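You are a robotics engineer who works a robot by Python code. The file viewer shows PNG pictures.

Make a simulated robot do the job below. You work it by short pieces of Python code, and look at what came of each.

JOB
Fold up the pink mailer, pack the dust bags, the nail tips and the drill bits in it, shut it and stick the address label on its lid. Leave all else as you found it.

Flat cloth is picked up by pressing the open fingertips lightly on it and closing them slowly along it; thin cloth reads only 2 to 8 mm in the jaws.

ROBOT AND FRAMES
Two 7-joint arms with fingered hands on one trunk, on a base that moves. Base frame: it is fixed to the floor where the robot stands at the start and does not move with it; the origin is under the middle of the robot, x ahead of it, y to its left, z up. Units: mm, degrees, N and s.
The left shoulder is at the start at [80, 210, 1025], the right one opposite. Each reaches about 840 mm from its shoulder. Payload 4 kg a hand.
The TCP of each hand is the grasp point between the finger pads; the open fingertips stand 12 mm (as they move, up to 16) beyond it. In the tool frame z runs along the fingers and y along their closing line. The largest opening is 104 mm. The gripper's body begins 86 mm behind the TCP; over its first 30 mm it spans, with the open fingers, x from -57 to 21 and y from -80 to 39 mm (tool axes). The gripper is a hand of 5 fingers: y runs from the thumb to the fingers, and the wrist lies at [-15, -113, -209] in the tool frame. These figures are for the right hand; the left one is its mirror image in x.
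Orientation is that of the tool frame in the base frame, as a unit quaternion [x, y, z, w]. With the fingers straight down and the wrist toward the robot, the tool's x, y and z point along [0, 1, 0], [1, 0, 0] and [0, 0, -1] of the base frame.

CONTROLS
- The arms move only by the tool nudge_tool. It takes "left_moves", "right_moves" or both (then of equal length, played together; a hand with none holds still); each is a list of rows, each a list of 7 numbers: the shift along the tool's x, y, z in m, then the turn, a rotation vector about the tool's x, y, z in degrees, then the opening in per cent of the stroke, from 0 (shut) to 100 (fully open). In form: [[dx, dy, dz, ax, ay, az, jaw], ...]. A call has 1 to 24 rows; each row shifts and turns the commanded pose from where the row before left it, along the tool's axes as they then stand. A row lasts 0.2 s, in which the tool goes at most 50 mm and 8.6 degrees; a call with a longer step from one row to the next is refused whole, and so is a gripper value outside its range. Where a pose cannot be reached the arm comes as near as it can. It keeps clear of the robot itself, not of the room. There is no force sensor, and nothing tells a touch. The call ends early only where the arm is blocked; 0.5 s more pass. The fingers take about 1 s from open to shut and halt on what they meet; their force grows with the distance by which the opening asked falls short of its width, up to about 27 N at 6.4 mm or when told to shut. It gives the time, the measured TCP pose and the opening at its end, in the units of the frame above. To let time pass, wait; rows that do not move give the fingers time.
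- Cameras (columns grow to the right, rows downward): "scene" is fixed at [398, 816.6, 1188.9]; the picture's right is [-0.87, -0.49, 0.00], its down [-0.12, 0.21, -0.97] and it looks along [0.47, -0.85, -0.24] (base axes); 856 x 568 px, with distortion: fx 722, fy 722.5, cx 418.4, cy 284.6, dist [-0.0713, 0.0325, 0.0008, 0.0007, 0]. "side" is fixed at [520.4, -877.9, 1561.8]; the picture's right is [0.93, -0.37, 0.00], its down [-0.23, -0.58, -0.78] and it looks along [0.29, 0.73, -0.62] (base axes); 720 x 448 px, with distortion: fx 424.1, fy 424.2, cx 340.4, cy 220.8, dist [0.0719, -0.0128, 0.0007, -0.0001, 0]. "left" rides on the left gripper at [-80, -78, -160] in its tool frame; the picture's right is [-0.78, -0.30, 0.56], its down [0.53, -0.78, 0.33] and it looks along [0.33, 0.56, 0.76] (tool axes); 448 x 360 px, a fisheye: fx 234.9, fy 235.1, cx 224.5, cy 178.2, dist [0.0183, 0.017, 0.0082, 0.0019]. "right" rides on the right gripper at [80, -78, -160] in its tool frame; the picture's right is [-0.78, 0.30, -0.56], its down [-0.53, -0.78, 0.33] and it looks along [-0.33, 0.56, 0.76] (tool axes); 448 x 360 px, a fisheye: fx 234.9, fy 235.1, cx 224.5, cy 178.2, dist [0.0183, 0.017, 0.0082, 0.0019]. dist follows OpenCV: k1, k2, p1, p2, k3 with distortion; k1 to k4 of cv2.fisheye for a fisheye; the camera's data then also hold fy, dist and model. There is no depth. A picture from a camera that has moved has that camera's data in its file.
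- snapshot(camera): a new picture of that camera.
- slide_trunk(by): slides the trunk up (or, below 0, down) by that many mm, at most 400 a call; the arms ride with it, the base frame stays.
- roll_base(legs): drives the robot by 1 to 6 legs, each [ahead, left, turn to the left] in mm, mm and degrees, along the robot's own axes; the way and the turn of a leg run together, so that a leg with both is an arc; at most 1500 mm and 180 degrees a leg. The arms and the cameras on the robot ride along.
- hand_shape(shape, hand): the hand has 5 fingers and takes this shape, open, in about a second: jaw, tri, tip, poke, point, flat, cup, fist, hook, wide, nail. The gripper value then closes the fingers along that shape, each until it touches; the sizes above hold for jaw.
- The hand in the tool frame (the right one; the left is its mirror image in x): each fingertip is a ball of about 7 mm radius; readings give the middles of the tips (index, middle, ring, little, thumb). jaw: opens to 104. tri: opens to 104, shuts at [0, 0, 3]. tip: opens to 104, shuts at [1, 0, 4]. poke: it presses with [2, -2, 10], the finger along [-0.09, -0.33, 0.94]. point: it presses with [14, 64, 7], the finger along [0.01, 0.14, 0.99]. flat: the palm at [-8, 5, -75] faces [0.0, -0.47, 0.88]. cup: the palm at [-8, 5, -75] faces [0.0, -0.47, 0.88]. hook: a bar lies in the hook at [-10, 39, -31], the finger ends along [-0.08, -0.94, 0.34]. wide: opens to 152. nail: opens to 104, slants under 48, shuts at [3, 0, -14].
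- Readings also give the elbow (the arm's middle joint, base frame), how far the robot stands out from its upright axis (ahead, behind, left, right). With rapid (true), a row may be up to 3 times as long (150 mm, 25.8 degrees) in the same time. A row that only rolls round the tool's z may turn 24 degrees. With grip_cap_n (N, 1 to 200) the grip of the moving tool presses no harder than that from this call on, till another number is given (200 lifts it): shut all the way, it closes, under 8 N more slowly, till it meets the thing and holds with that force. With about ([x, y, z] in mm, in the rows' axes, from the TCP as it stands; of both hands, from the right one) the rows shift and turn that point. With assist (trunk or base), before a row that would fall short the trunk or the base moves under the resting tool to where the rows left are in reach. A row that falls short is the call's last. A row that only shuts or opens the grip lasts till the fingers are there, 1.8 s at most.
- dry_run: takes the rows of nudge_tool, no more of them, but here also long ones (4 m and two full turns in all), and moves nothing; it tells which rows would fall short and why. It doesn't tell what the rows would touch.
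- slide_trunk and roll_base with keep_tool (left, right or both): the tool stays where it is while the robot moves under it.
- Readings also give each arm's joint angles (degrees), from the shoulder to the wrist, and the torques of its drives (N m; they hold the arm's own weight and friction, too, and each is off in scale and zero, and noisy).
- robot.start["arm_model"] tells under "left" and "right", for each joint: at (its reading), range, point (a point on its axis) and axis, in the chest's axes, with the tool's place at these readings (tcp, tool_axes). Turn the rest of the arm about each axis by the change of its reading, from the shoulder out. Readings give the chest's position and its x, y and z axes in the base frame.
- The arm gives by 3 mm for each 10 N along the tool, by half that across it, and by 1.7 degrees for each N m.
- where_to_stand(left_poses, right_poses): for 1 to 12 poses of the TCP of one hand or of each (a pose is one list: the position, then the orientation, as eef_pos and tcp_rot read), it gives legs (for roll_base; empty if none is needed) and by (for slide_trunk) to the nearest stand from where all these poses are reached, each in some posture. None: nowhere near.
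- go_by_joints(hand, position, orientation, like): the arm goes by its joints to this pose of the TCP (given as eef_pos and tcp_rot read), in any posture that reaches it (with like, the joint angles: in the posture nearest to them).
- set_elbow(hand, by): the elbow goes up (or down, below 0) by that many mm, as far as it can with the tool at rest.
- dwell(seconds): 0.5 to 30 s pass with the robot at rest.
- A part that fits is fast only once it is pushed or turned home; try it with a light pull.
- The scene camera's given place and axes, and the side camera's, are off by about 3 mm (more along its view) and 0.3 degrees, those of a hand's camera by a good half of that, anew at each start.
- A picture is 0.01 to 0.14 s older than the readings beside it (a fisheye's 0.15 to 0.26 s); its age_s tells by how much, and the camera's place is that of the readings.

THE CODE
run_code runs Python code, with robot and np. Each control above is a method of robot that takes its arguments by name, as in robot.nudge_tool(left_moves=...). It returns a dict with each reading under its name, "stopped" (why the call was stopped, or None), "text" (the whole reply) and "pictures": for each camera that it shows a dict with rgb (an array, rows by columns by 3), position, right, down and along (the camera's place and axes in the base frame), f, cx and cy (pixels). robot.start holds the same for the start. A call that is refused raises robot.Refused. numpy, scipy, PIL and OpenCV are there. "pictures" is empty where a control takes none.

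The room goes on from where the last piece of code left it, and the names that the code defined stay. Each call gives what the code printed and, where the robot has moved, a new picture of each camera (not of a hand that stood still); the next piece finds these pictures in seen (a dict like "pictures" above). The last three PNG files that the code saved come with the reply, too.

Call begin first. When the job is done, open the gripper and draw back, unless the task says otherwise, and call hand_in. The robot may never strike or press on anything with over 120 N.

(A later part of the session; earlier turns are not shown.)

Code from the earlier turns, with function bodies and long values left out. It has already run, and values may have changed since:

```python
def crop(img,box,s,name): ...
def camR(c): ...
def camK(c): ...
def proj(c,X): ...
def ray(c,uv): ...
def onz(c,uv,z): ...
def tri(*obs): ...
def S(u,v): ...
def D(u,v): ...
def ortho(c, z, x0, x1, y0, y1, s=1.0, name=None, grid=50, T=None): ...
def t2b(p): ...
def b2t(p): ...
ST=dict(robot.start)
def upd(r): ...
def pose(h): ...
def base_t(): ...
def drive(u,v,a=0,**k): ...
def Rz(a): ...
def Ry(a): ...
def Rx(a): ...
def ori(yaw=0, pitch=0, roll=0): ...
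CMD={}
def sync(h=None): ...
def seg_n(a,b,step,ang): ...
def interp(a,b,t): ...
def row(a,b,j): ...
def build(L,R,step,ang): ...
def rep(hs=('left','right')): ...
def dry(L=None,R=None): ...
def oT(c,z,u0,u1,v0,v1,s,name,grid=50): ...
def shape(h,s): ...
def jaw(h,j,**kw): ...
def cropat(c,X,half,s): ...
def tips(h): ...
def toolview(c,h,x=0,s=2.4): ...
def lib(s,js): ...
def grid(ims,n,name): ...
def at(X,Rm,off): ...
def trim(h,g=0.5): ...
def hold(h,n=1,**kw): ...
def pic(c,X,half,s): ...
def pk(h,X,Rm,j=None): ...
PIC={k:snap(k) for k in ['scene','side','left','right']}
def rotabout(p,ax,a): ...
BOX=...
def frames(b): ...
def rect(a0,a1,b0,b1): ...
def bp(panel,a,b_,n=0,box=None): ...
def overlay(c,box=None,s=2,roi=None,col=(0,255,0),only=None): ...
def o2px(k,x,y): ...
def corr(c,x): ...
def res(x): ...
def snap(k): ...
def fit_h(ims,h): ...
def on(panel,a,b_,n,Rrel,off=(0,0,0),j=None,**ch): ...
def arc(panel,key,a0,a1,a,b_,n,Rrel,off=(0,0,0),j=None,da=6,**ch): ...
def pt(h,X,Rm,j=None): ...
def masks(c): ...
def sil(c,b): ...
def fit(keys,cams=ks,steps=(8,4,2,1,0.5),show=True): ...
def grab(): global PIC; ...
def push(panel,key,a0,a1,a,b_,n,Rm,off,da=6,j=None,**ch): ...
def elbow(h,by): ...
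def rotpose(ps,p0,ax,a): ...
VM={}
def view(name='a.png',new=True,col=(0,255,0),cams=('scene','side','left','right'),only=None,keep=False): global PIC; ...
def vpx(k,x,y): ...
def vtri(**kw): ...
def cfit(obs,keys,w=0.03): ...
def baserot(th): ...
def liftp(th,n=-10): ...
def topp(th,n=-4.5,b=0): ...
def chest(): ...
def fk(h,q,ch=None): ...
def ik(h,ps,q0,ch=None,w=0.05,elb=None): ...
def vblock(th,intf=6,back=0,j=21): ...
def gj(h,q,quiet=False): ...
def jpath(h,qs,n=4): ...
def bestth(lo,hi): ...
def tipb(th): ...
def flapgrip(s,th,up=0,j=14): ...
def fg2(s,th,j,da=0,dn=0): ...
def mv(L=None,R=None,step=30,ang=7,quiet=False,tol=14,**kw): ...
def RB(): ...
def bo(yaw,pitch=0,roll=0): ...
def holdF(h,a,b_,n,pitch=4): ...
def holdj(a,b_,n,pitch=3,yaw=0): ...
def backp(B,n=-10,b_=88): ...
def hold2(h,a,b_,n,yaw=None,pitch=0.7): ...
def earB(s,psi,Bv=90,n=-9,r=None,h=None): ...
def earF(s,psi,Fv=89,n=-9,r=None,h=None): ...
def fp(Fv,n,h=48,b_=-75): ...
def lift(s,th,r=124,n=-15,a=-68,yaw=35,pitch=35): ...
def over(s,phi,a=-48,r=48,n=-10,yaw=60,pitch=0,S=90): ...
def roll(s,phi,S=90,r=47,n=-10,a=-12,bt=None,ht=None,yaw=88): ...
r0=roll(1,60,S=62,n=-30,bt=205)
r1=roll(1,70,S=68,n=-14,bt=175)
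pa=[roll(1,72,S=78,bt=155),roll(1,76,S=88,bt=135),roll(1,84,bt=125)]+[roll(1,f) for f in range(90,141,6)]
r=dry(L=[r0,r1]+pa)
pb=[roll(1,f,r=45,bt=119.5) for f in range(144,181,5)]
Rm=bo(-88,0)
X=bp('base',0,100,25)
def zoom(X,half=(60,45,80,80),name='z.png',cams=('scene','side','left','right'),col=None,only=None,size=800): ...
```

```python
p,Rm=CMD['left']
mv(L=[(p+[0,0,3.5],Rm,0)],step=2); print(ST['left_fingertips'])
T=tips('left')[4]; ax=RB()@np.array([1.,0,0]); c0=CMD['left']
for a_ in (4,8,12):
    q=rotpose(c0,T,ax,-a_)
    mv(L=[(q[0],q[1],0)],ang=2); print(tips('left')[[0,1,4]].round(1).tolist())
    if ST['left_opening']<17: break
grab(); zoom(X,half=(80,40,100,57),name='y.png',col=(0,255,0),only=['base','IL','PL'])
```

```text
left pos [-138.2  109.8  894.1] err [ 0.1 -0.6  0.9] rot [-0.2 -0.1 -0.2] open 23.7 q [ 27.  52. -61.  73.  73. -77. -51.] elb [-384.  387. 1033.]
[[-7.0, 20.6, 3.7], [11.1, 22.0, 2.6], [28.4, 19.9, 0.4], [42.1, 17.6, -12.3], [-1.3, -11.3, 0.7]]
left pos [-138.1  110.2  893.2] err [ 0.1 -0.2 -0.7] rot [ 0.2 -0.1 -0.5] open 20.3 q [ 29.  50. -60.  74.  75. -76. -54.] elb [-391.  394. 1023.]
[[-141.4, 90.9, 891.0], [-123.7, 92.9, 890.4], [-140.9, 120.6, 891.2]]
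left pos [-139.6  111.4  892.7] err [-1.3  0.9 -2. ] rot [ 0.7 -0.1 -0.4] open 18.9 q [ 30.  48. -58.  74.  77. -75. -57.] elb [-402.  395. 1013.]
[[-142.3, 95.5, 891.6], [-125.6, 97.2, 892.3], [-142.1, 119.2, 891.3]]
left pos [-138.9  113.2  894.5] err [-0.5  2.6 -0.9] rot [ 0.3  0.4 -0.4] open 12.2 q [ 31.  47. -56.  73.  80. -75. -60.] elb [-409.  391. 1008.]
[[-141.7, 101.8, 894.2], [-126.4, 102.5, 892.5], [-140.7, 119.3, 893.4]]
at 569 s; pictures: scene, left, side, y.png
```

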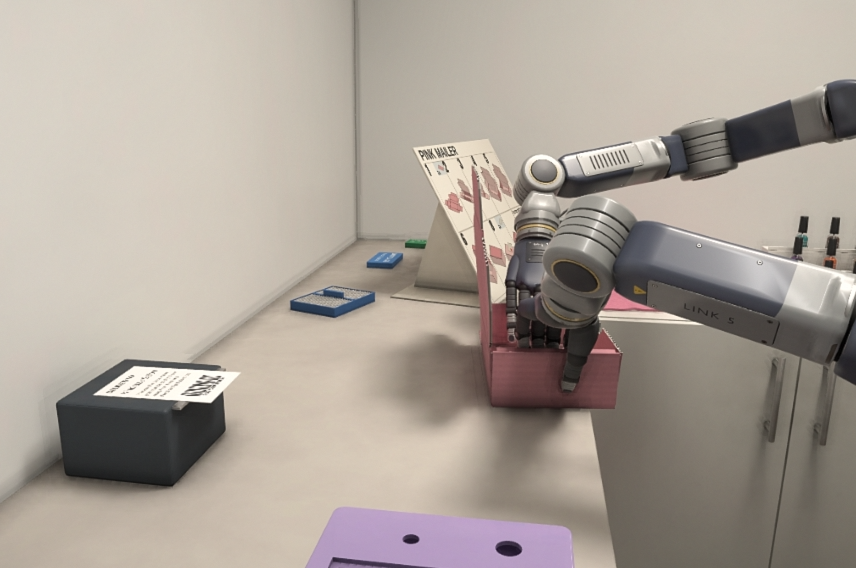

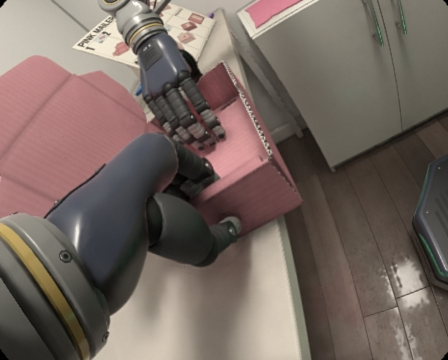

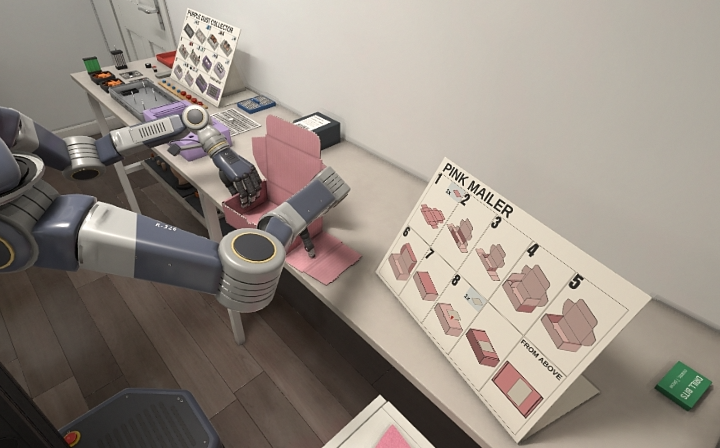

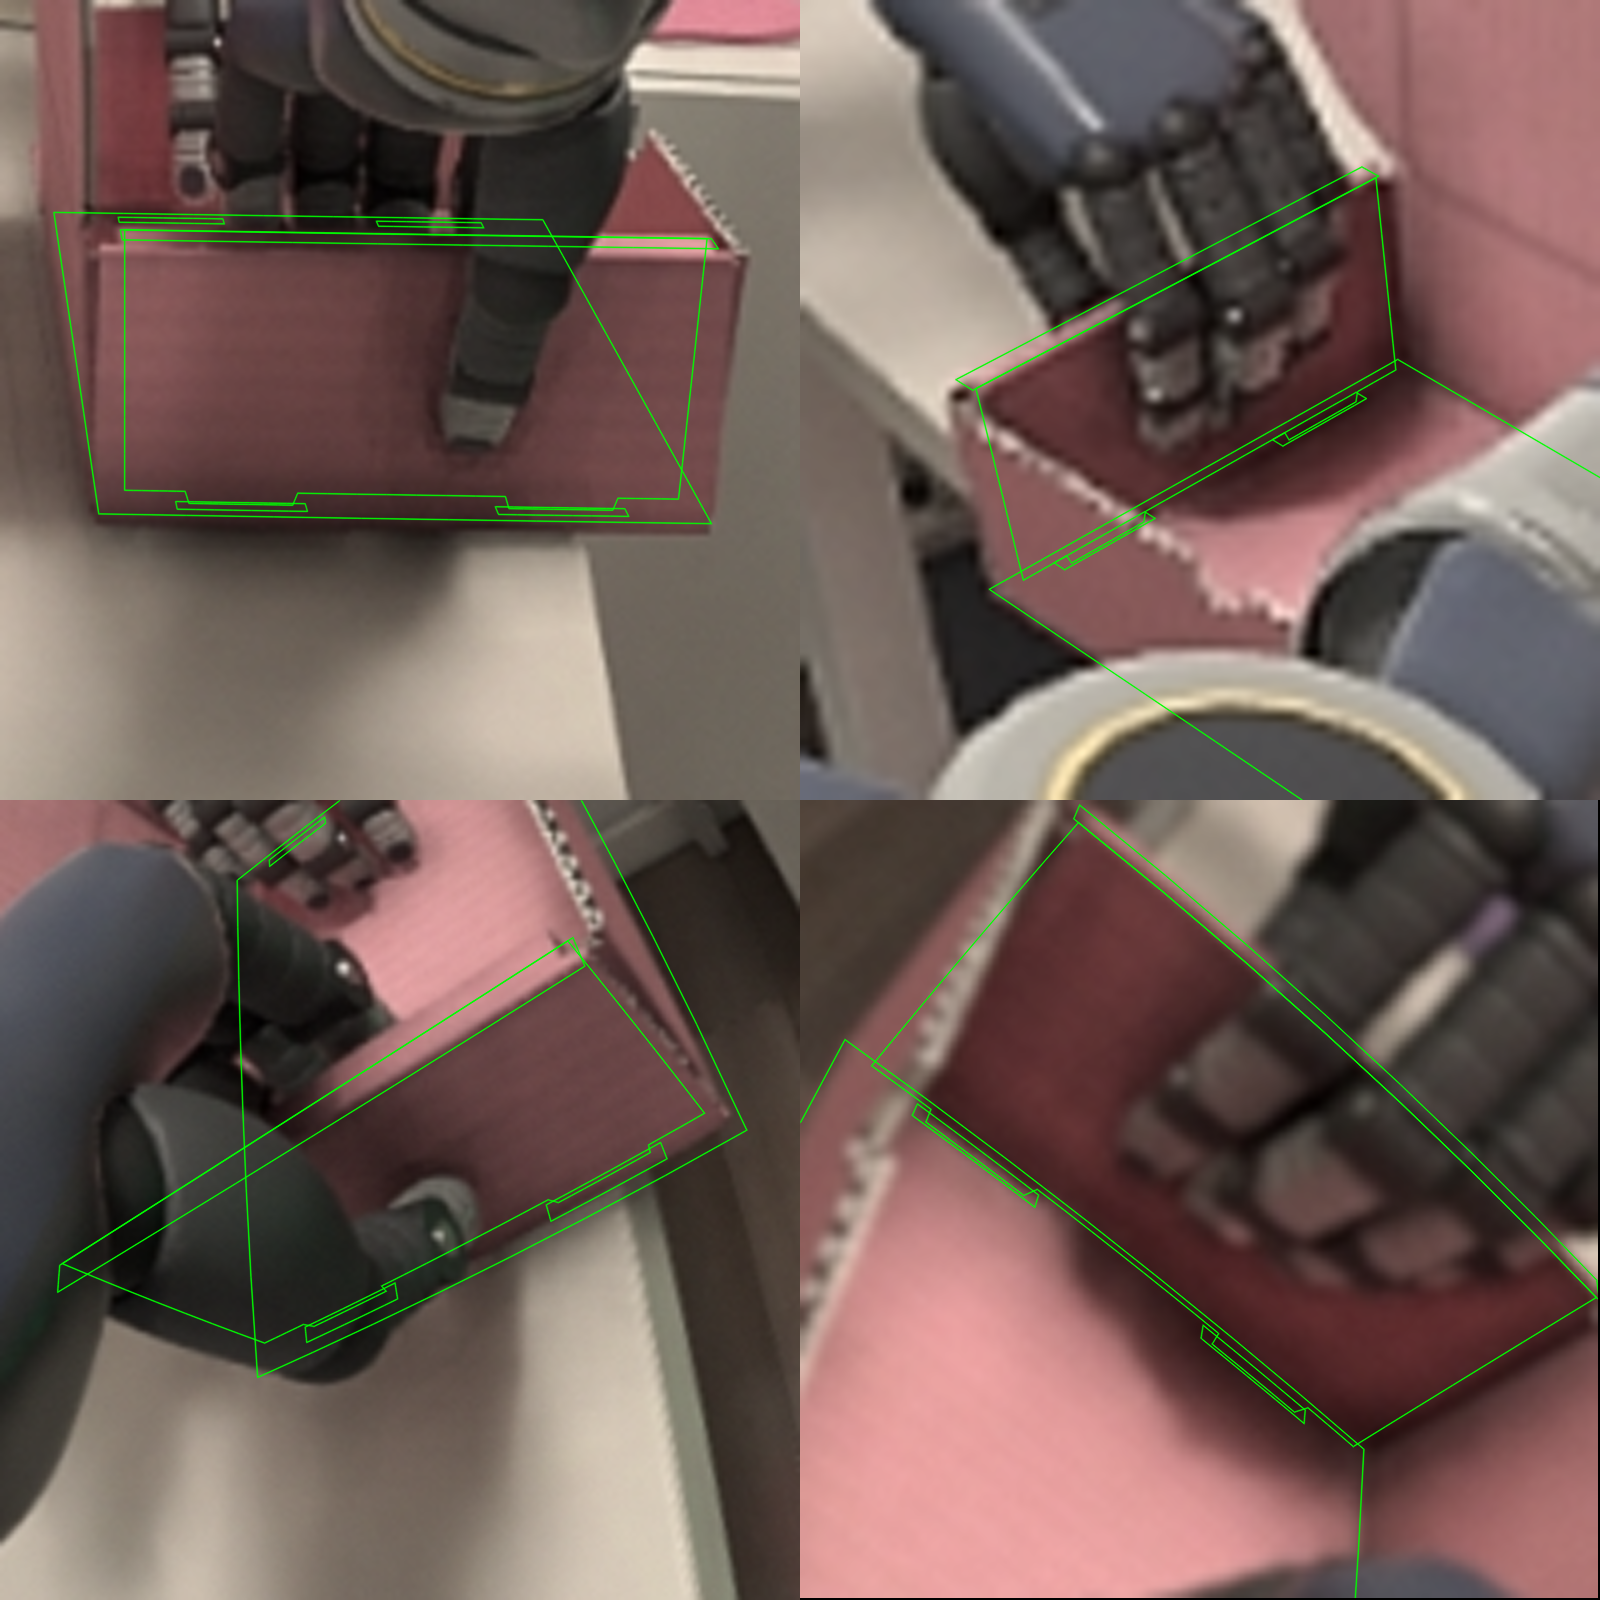

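```python
T=tips('left')[4]; c0=CMD['left']
for a_ in (6,12,16):
    q=rotpose(c0,T,ax,a_)
    mv(L=[(q[0]-[0,0,a_/8],q[1],0)],ang=2); print(tips('left')[[0,1,4]].round(1).tolist())
p,Rm=CMD['left']
mv(L=[(p+[0,0,1.5],Rm,j) for j in (8,14,20,30,45)],step=3)
grab(); zoom(X,half=(80,40,100,57),name='y.png',col=(0,255,0),only=['base','IL','PL'])
```

```text
left pos [-139.2  111.5  894.3] err [-0.9  1.1  0.6] rot [ 0.   0.1 -0.3] open 9.8 q [ 30.  50. -60.  73.  77. -75. -55.] elb [-394.  394. 1021.]
[[-142.0, 100.2, 892.8], [-126.8, 101.1, 891.2], [-140.9, 118.1, 893.1]]
left pos [-139.1  111.2  894.3] err [-0.8  0.8  2.3] rot [-0.  -0.1 -0.2] open 9.8 q [ 27.  53. -61.  73.  74. -77. -50.] elb [-381.  394. 1032.]
[[-141.9, 100.0, 891.7], [-126.7, 101.2, 890.0], [-140.8, 117.8, 893.8]]
left pos [-138.1  111.5  893.6] err [0.2 1.1 2.7] rot [-0.  -0.1  0. ] open 9.9 q [ 25.  55. -62.  73.  71. -78. -47.] elb [-373.  389. 1038.]
[[-140.9, 100.6, 890.3], [-126.0, 101.9, 890.0], [-139.9, 119.3, 893.1]]
left pos [-139.3  110.2  892.8] err [-1.  -0.2  0.4] rot [0.3 0.  0.1] open 47.4 q [ 25.  55. -62.  73.  71. -78. -47.] elb [-373.  389. 1038.]
at 577 s; pictures: scene, left, side, y.png
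```

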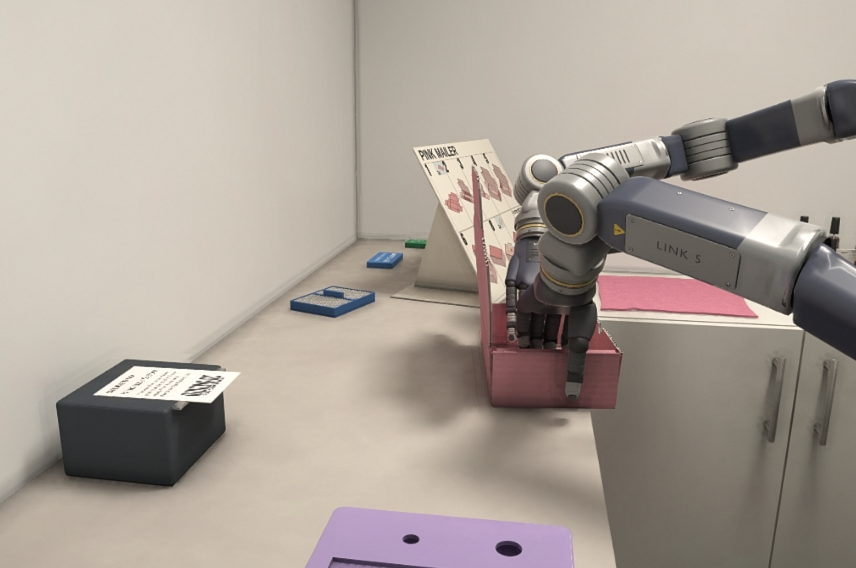

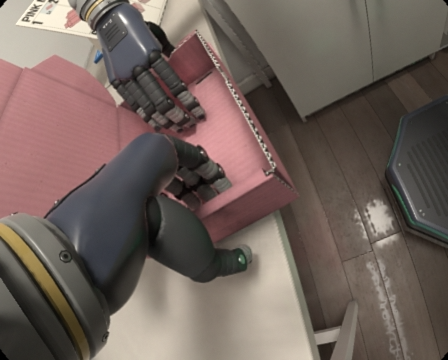

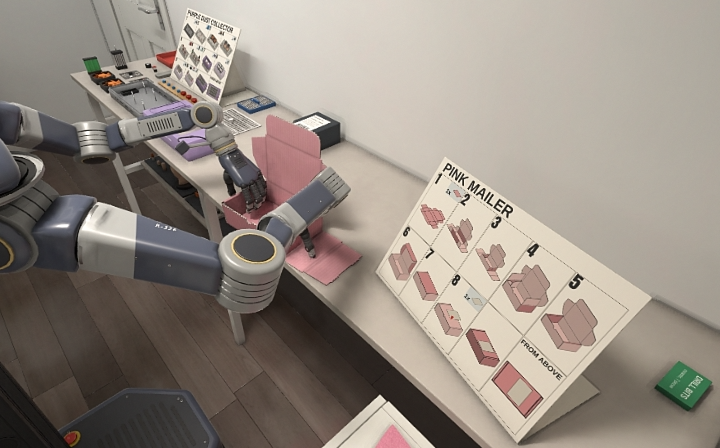

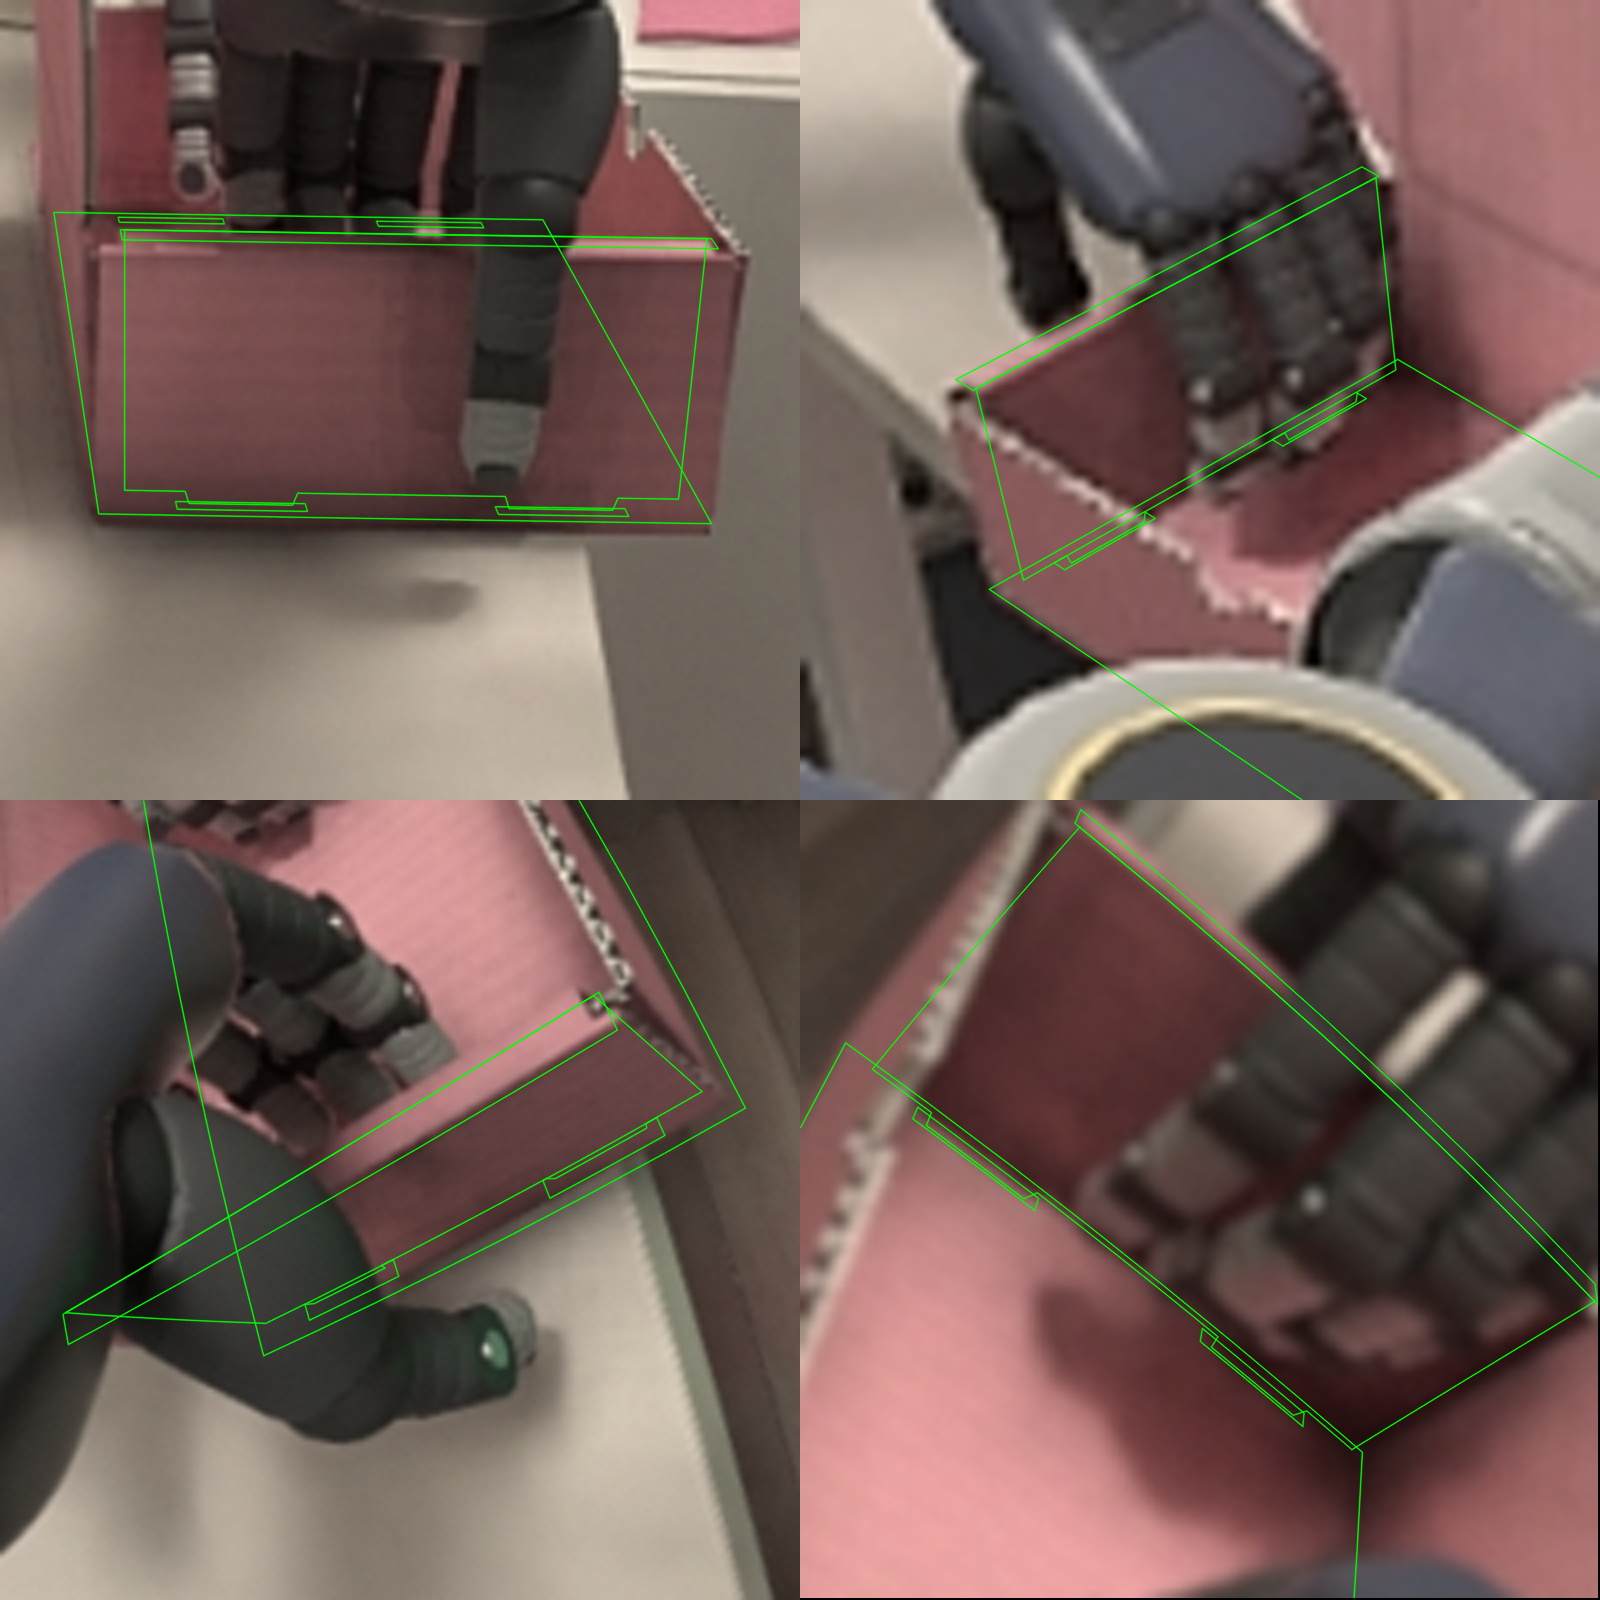

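```python
BOX.update(F=89,B=88,LID=-2,BL=90,FL=90)
Rm=bo(-88,0); gp=(at(bp('base',-12,104.5,28),Rm,[0,0,4]),Rm)
mv(L=[(gp[0],Rm,30)],quiet=True); sync('left'); mv(L=[(gp[0],Rm,18)],quiet=True); jaw('left',0,grip_cap_n=15); rep(['left'])
mv(R=[hold2('right',-12,-100,20,pitch=0)],step=10); sync('right')
mv(R=[hold2('right',-12,-100,115,pitch=0),hold2('right',-110,-150,135,yaw=55,pitch=0)],step=25)
shape('right','point')
B0=dict(BOX); path=[]
for t in np.linspace(0,1,7)[1:]:
    BOX.update(yaw=B0['yaw']+(-7-B0['yaw'])*t,v=B0['v']+(40-B0['v'])*t,u=B0['u']+2*t)
    Rm=bo(-88,0); path.append((at(bp('base',-12,104.5,28),Rm,[0,0,4]),Rm,0))
r=dry(L=path)
if 'every row' in r['text']:
    mv(L=path,step=8,ang=3)
    p,Rm=CMD['left']; mv(L=[(p,Rm,j) for j in (12,18,30,54)],quiet=True)
    mv(L=[(p+[0,0,75],Rm,54)],step=20)
    view()
```

```text
left pos [-136.9  108.7  896.7] err [ 1.4 -1.8  1. ] rot [ 0.2  0.1 -0.4] open 7.5 q [ 26.  53. -61.  73.  73. -77. -50.] elb [-378.  390. 1032.]
right pos [-116.   -92.8  888.1] err [-1.3 -0.1  1.4] rot [-0.1 -0.3 -0.2] open 95.4 q [ 38.  74. -90.  61. 112. -70. -77.] elb [-369. -343. 1136.]
right pos [-206.  -155.3 1000.8] err [ 0.2 -1.6 -0.9] rot [ 0.2  0.2 -0.2] open 95.4 q [ 69.  87. -90. 101. 107. -59. -35.] elb [-495. -439. 1209.]
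right point 0.0 [[14.0, 69.5, -2.2], [-10.1, -8.6, -52.0], [-24.4, -9.8, -58.5], [-36.5, -10.5, -61.9], [27.8, 38.4, -25.7]]
every row is in reach
left fingertips at the last pose, as now bent (base frame): [[629.0, 103.0, 892.0], [645.0, 107.0, 892.0], [661.0, 111.0, 897.0], [675.0, 117.0, 908.0], [629.0, 123.0, 894.0]]
left pos [-109.8  142.4  896.9] err [ 1.7 -2.8  1.2] rot [-0.1 -0.1 -0. ] open 5.0 q [ 23.  59. -57.  57.  82. -85. -72.] elb [-356.  384. 1058.]
left pos [-109.9  142.1  970.5] err [ 1.5 -3.  -0.2] rot [-0.  -0.1 -0. ] open 56.2 q [ 23.  66. -55.  62.  85. -91. -65.] elb [-339.  392. 1091.]
at 594 s; pictures: scene, right, left, side, a.png
```

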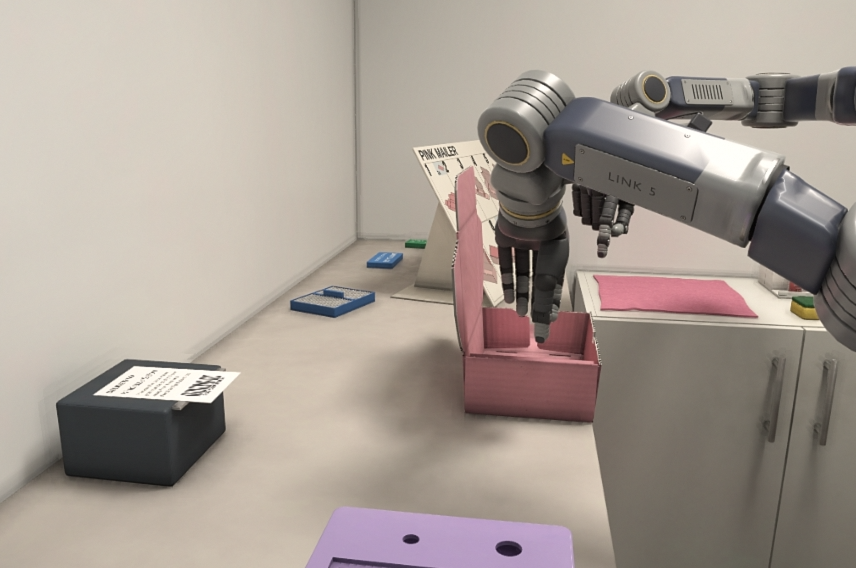

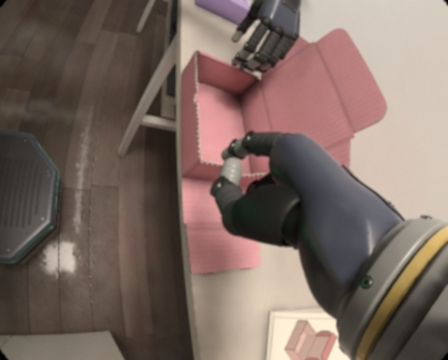

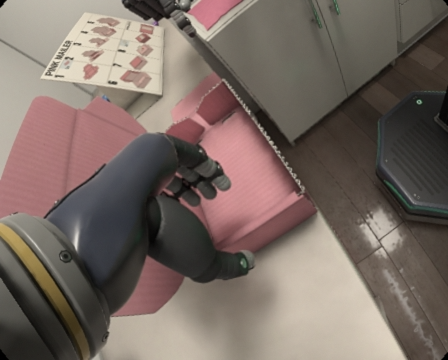

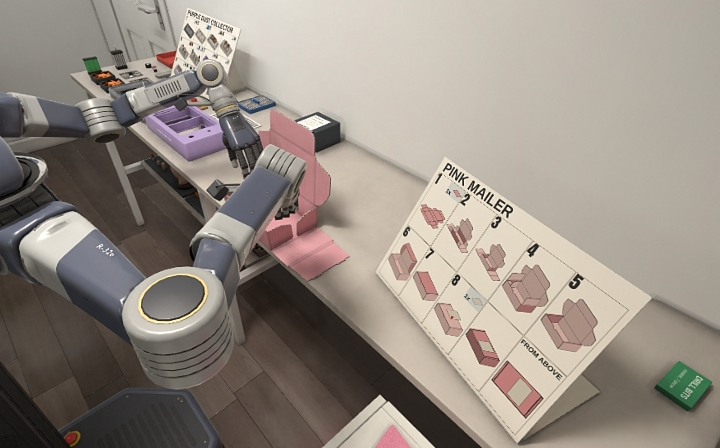

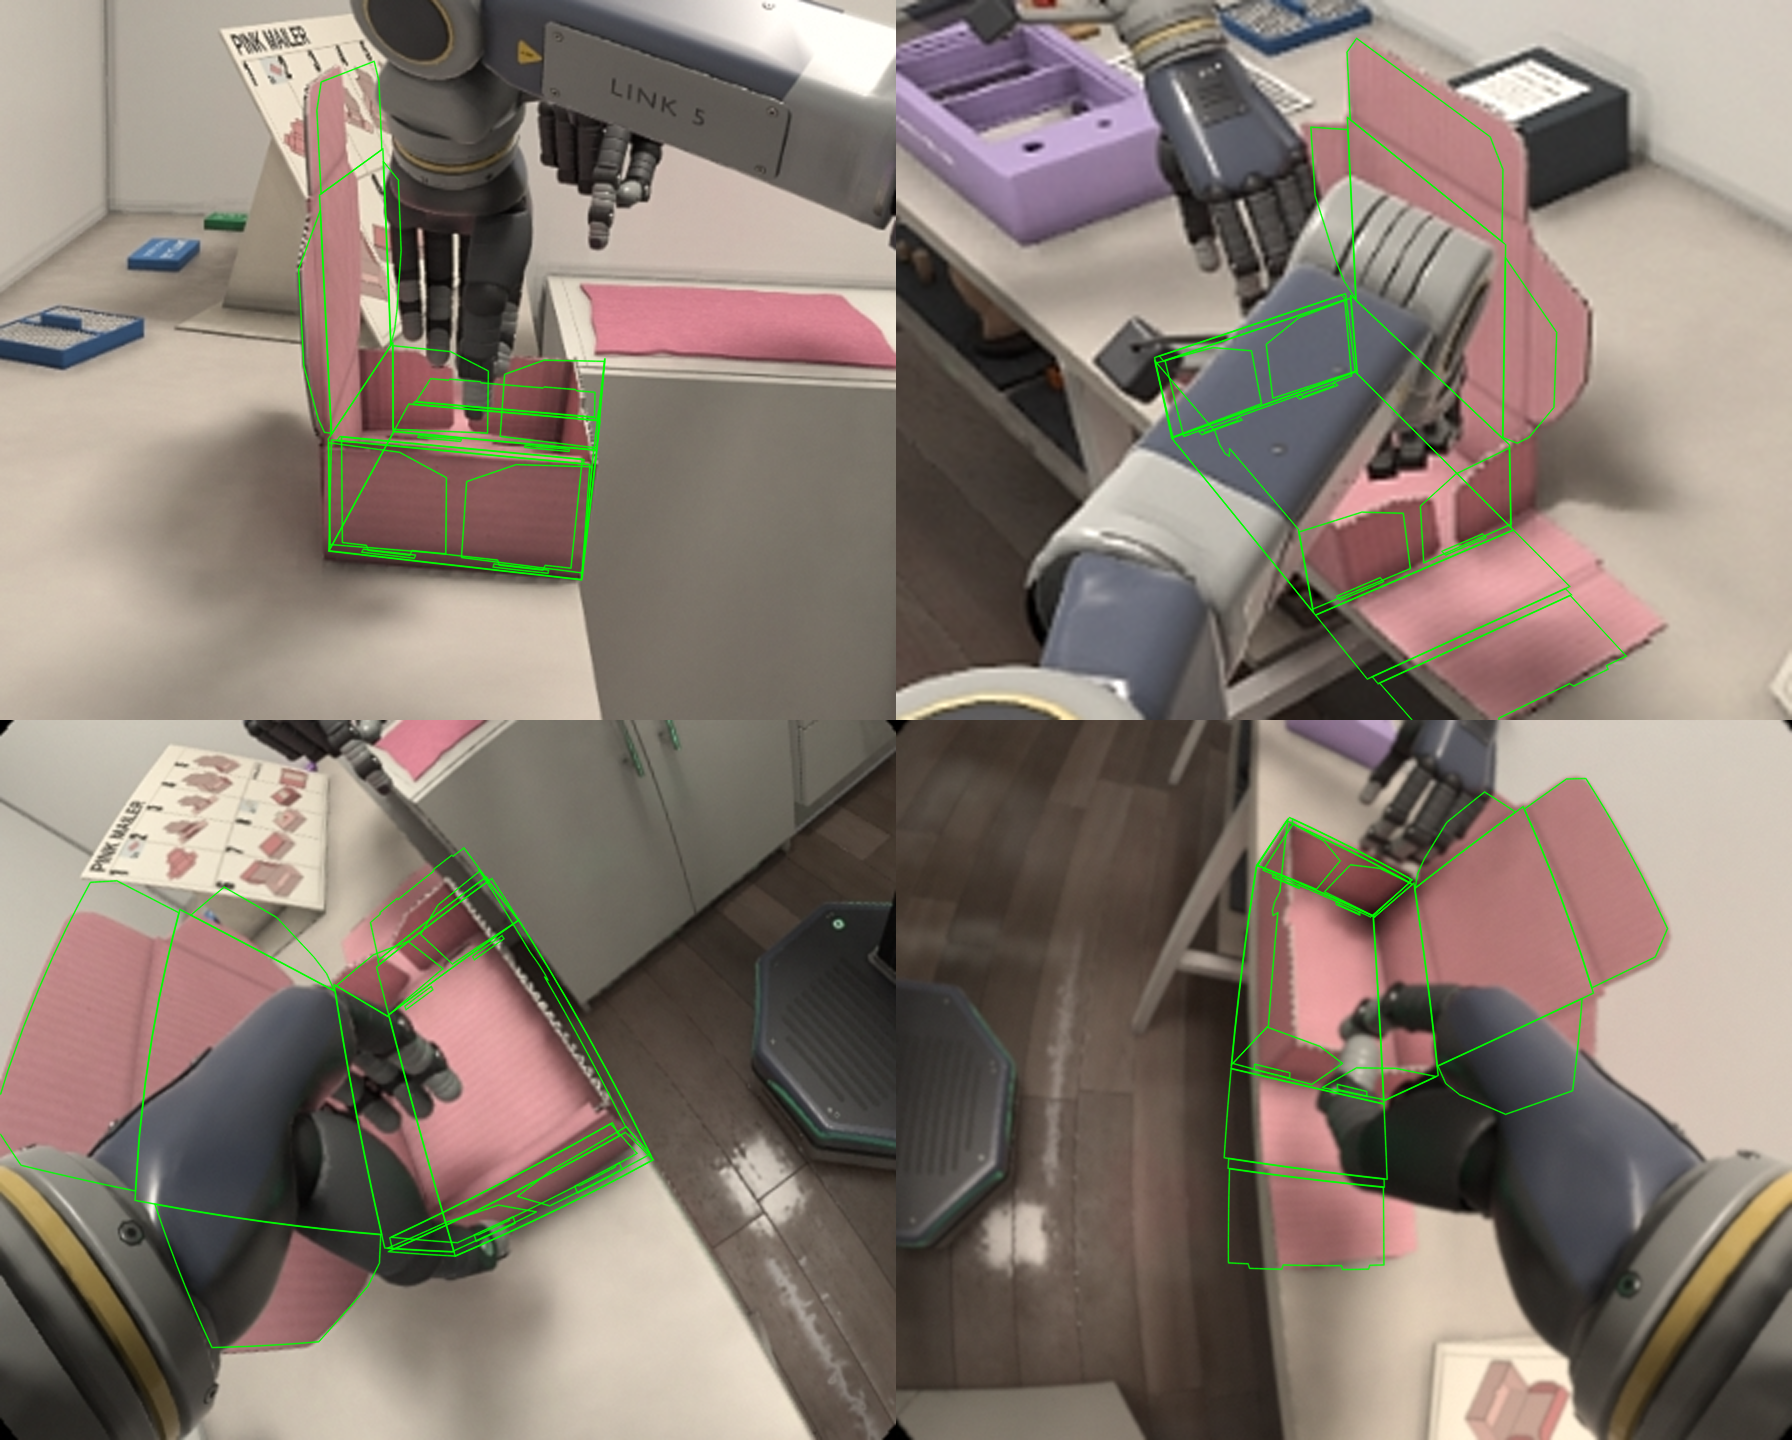

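```python
BOX.update(yaw=-1.5,u=-103,v=38)
fit(['u','v','yaw'],steps=(4,2,1))
B0=dict(BOX)
Rm=bo(-93,0); g=lambda n,j:(at(bp('base',-12,104.5,n),bo(-93,0),[0,0,4]),bo(-93,0),j)
sync('left'); mv(L=[g(95,45),g(28,45)],step=20,quiet=True); mv(L=[g(28,20)],quiet=True); jaw('left',0,grip_cap_n=15); rep(['left'])
path=[]
for t in np.linspace(0,1,5)[1:]:
    BOX.update(yaw=B0['yaw']+(-8-B0['yaw'])*t,u=B0['u']+(-112-B0['u'])*t)
    path.append(g(28,0))
mv(L=path,step=8,ang=3)
p,Rm=CMD['left']; mv(L=[(p,Rm,j) for j in (12,18,30,54)],quiet=True)
mv(L=[(p+[0,0,75],Rm,54)],step=20)
grab(); fit(['u','v','yaw'],steps=(4,2,1)); view(new=False)
```

```text
{'u': -100.6, 'v': 36.8, 'yaw': -1.5}
left pos [-110.3  142.7  897.3] err [-0.4  1.1  1.6] rot [ 0.1  0.1 -0.1] open 5.7 q [ 23.  59. -58.  58.  82. -84. -71.] elb [-355.  385. 1061.]
left pos [-109.4  143.6  896.5] err [-0.1  1.7  0.8] rot [ 0.1  0.2 -0. ] open 5.6 q [ 21.  61. -57.  53.  84. -88. -78.] elb [-348.  375. 1069.]
left pos [-109.   142.9  971.9] err [0.3 0.9 1.2] rot [-0.   0.4 -0. ] open 55.6 q [ 21.  68. -55.  57.  88. -94. -71.] elb [-329.  386. 1100.]
{'u': -98.2, 'v': 38.0, 'yaw': 0.1}
at 603 s; pictures: scene, left, side, a.png
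```

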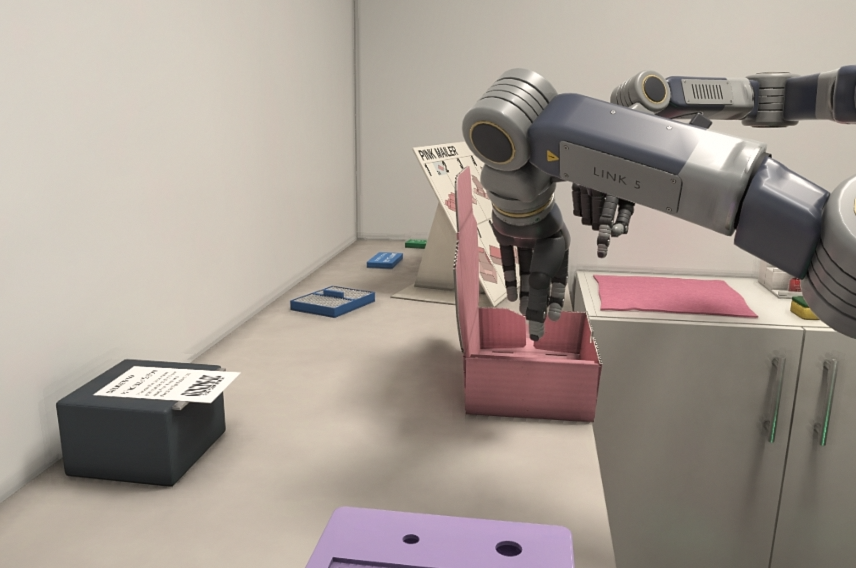

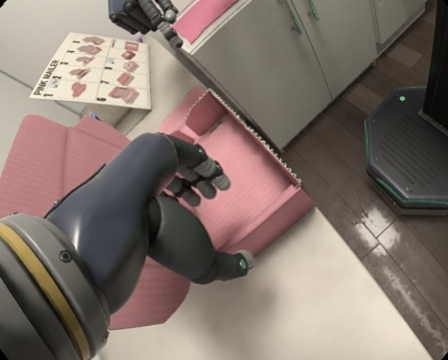

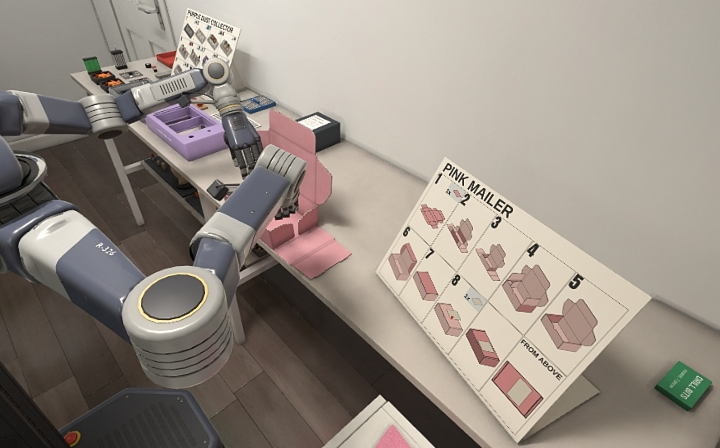

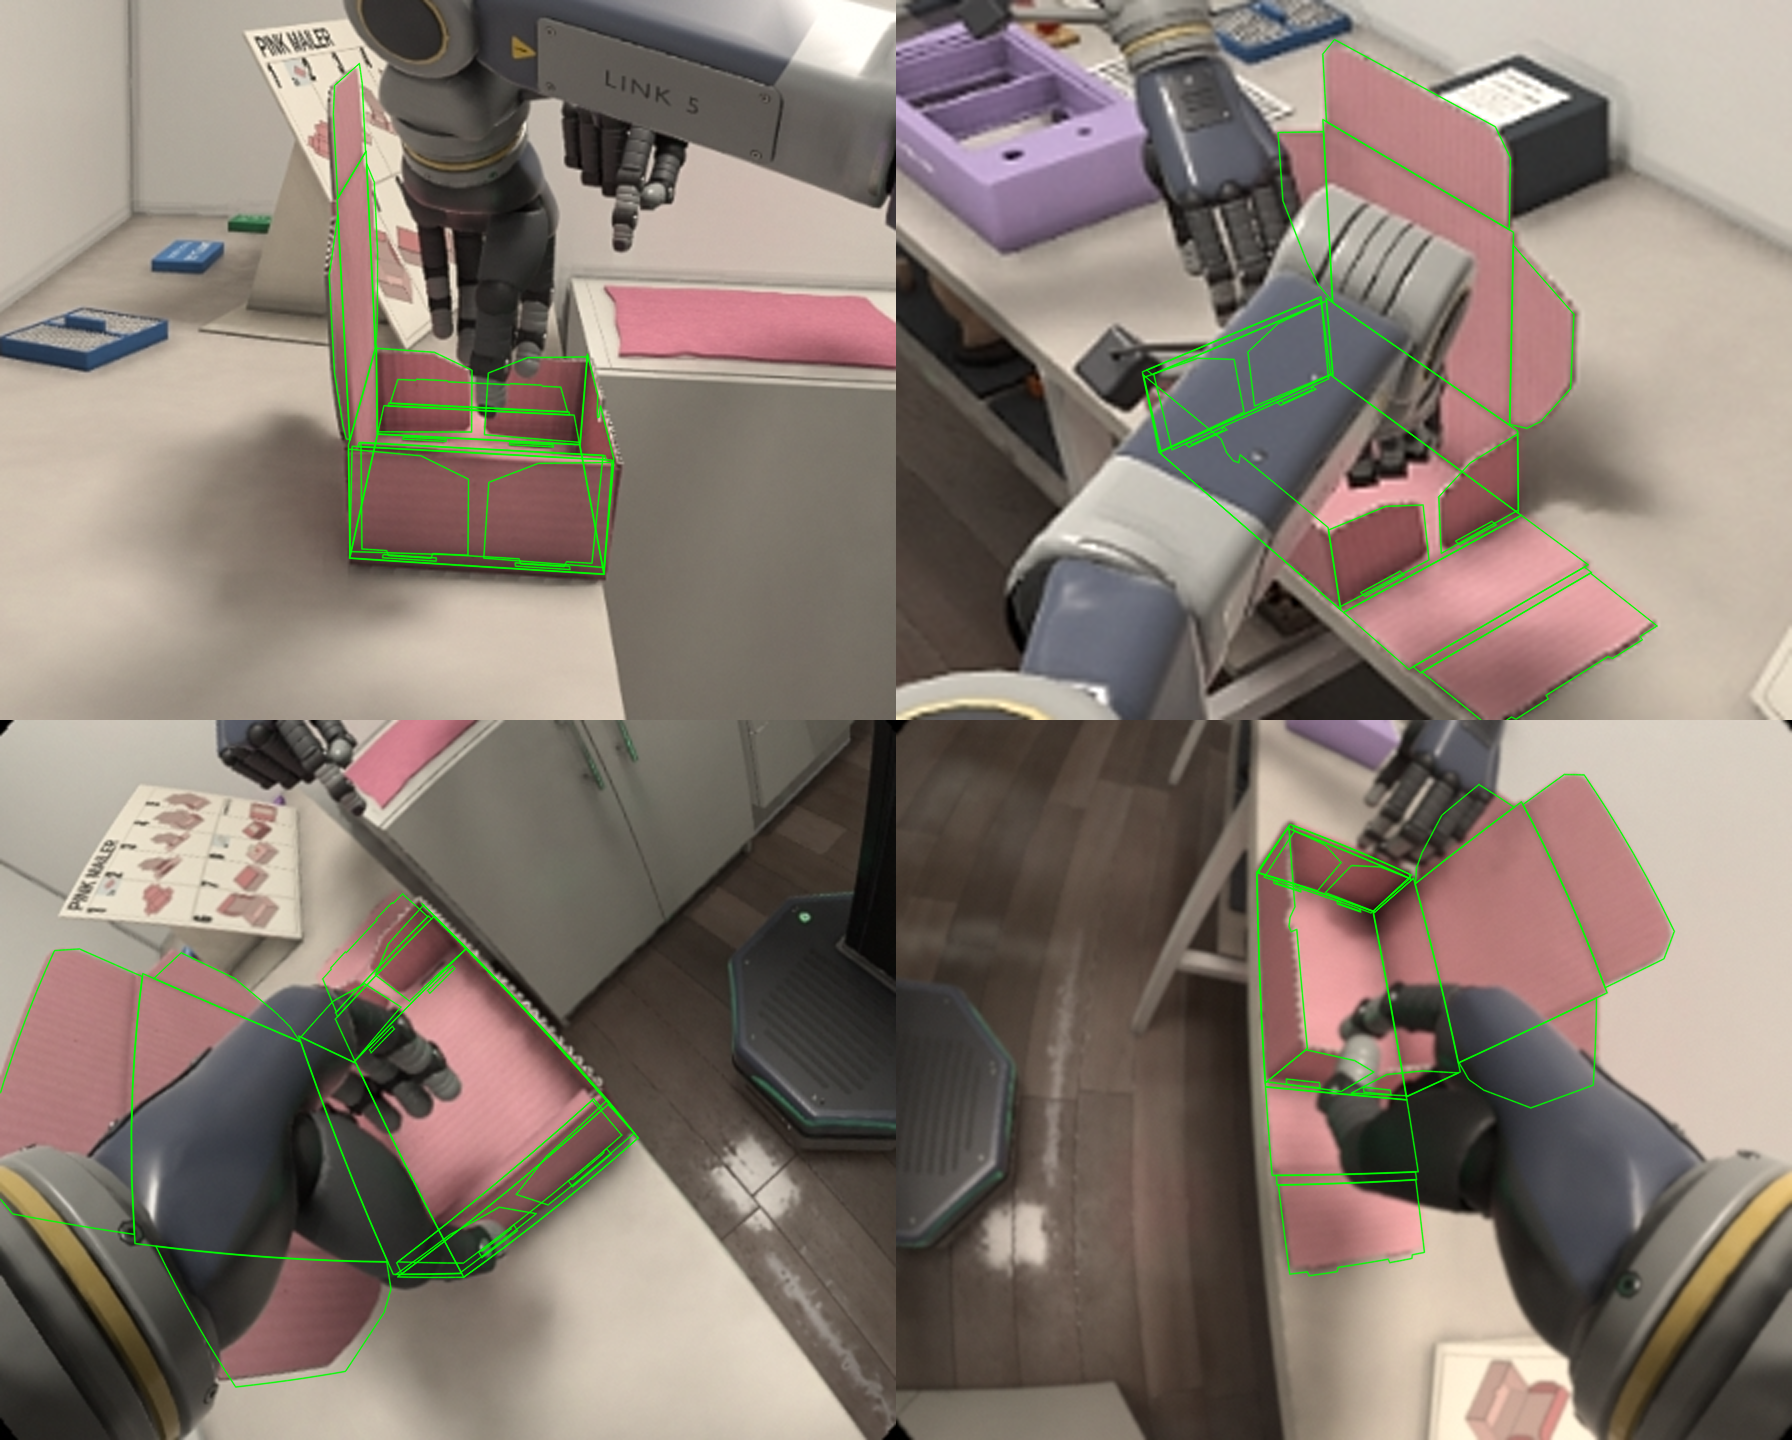

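```python
p,Rm=CMD['left']; mv(L=[(p+[-35,0,10],bo(-88,0),54)],quiet=True)
sync('right'); Rr=bo(35,-12)
h0=pt('right',bp('base',-52,-80,110),Rr); h1=pt('right',bp('base',-52,-80,51),Rr); h2=pt('right',bp('base',-62-28,-80,51),Rr)
r=dry(R=[h0,h1,h2])
if 'every row' in r['text']:
    mv(R=[h0,h1],step=20); mv(R=[h2],step=4)
    mv(R=[(h2[0]+[8,0,0],Rr,None),(h2[0]+[8,0,55],Rr,None),(h2[0]+[-50,-70,70],Rr,None)],step=20)
    BOX.update(u=-116,yaw=-6)
    grab(); fit(['u','v','yaw'],steps=(4,2,1)); view(new=False)
```

```text
every row is in reach
right fingertips at the last pose, as now bent (base frame): [[624.0, -89.0, 916.0], [611.0, -147.0, 986.0], [622.0, -157.0, 991.0], [633.0, -163.0, 995.0], [606.0, -107.0, 948.0]]
right pos [-192.   -85.2  928.2] err [ 0.1  2.3 -0.4] rot [ 0.4 -0.2  0.2] open 96.1 q [  48.   92. -105.  102.   78.  -51.   24.] elb [-394. -384. 1235.]
right pos [-228.   -87.1  927.4] err [ 2.   0.4 -1.2] rot [ 0.3 -0.2  0.3] open 96.1 q [  51.   92. -107.  110.   73.  -51.   30.] elb [-408. -397. 1242.]
right pos [-277.9 -157.1  998.8] err [2.1 0.5 0.2] rot [ 0.3 -0.1  0.3] open 96.1 q [ 73. 101. -95. 121.  91. -56.  14.] elb [-515. -439. 1278.]
{'u': -115.4, 'v': 38.0, 'yaw': -4.8}
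at 610 s; pictures: scene, right, left, side, a.png
```

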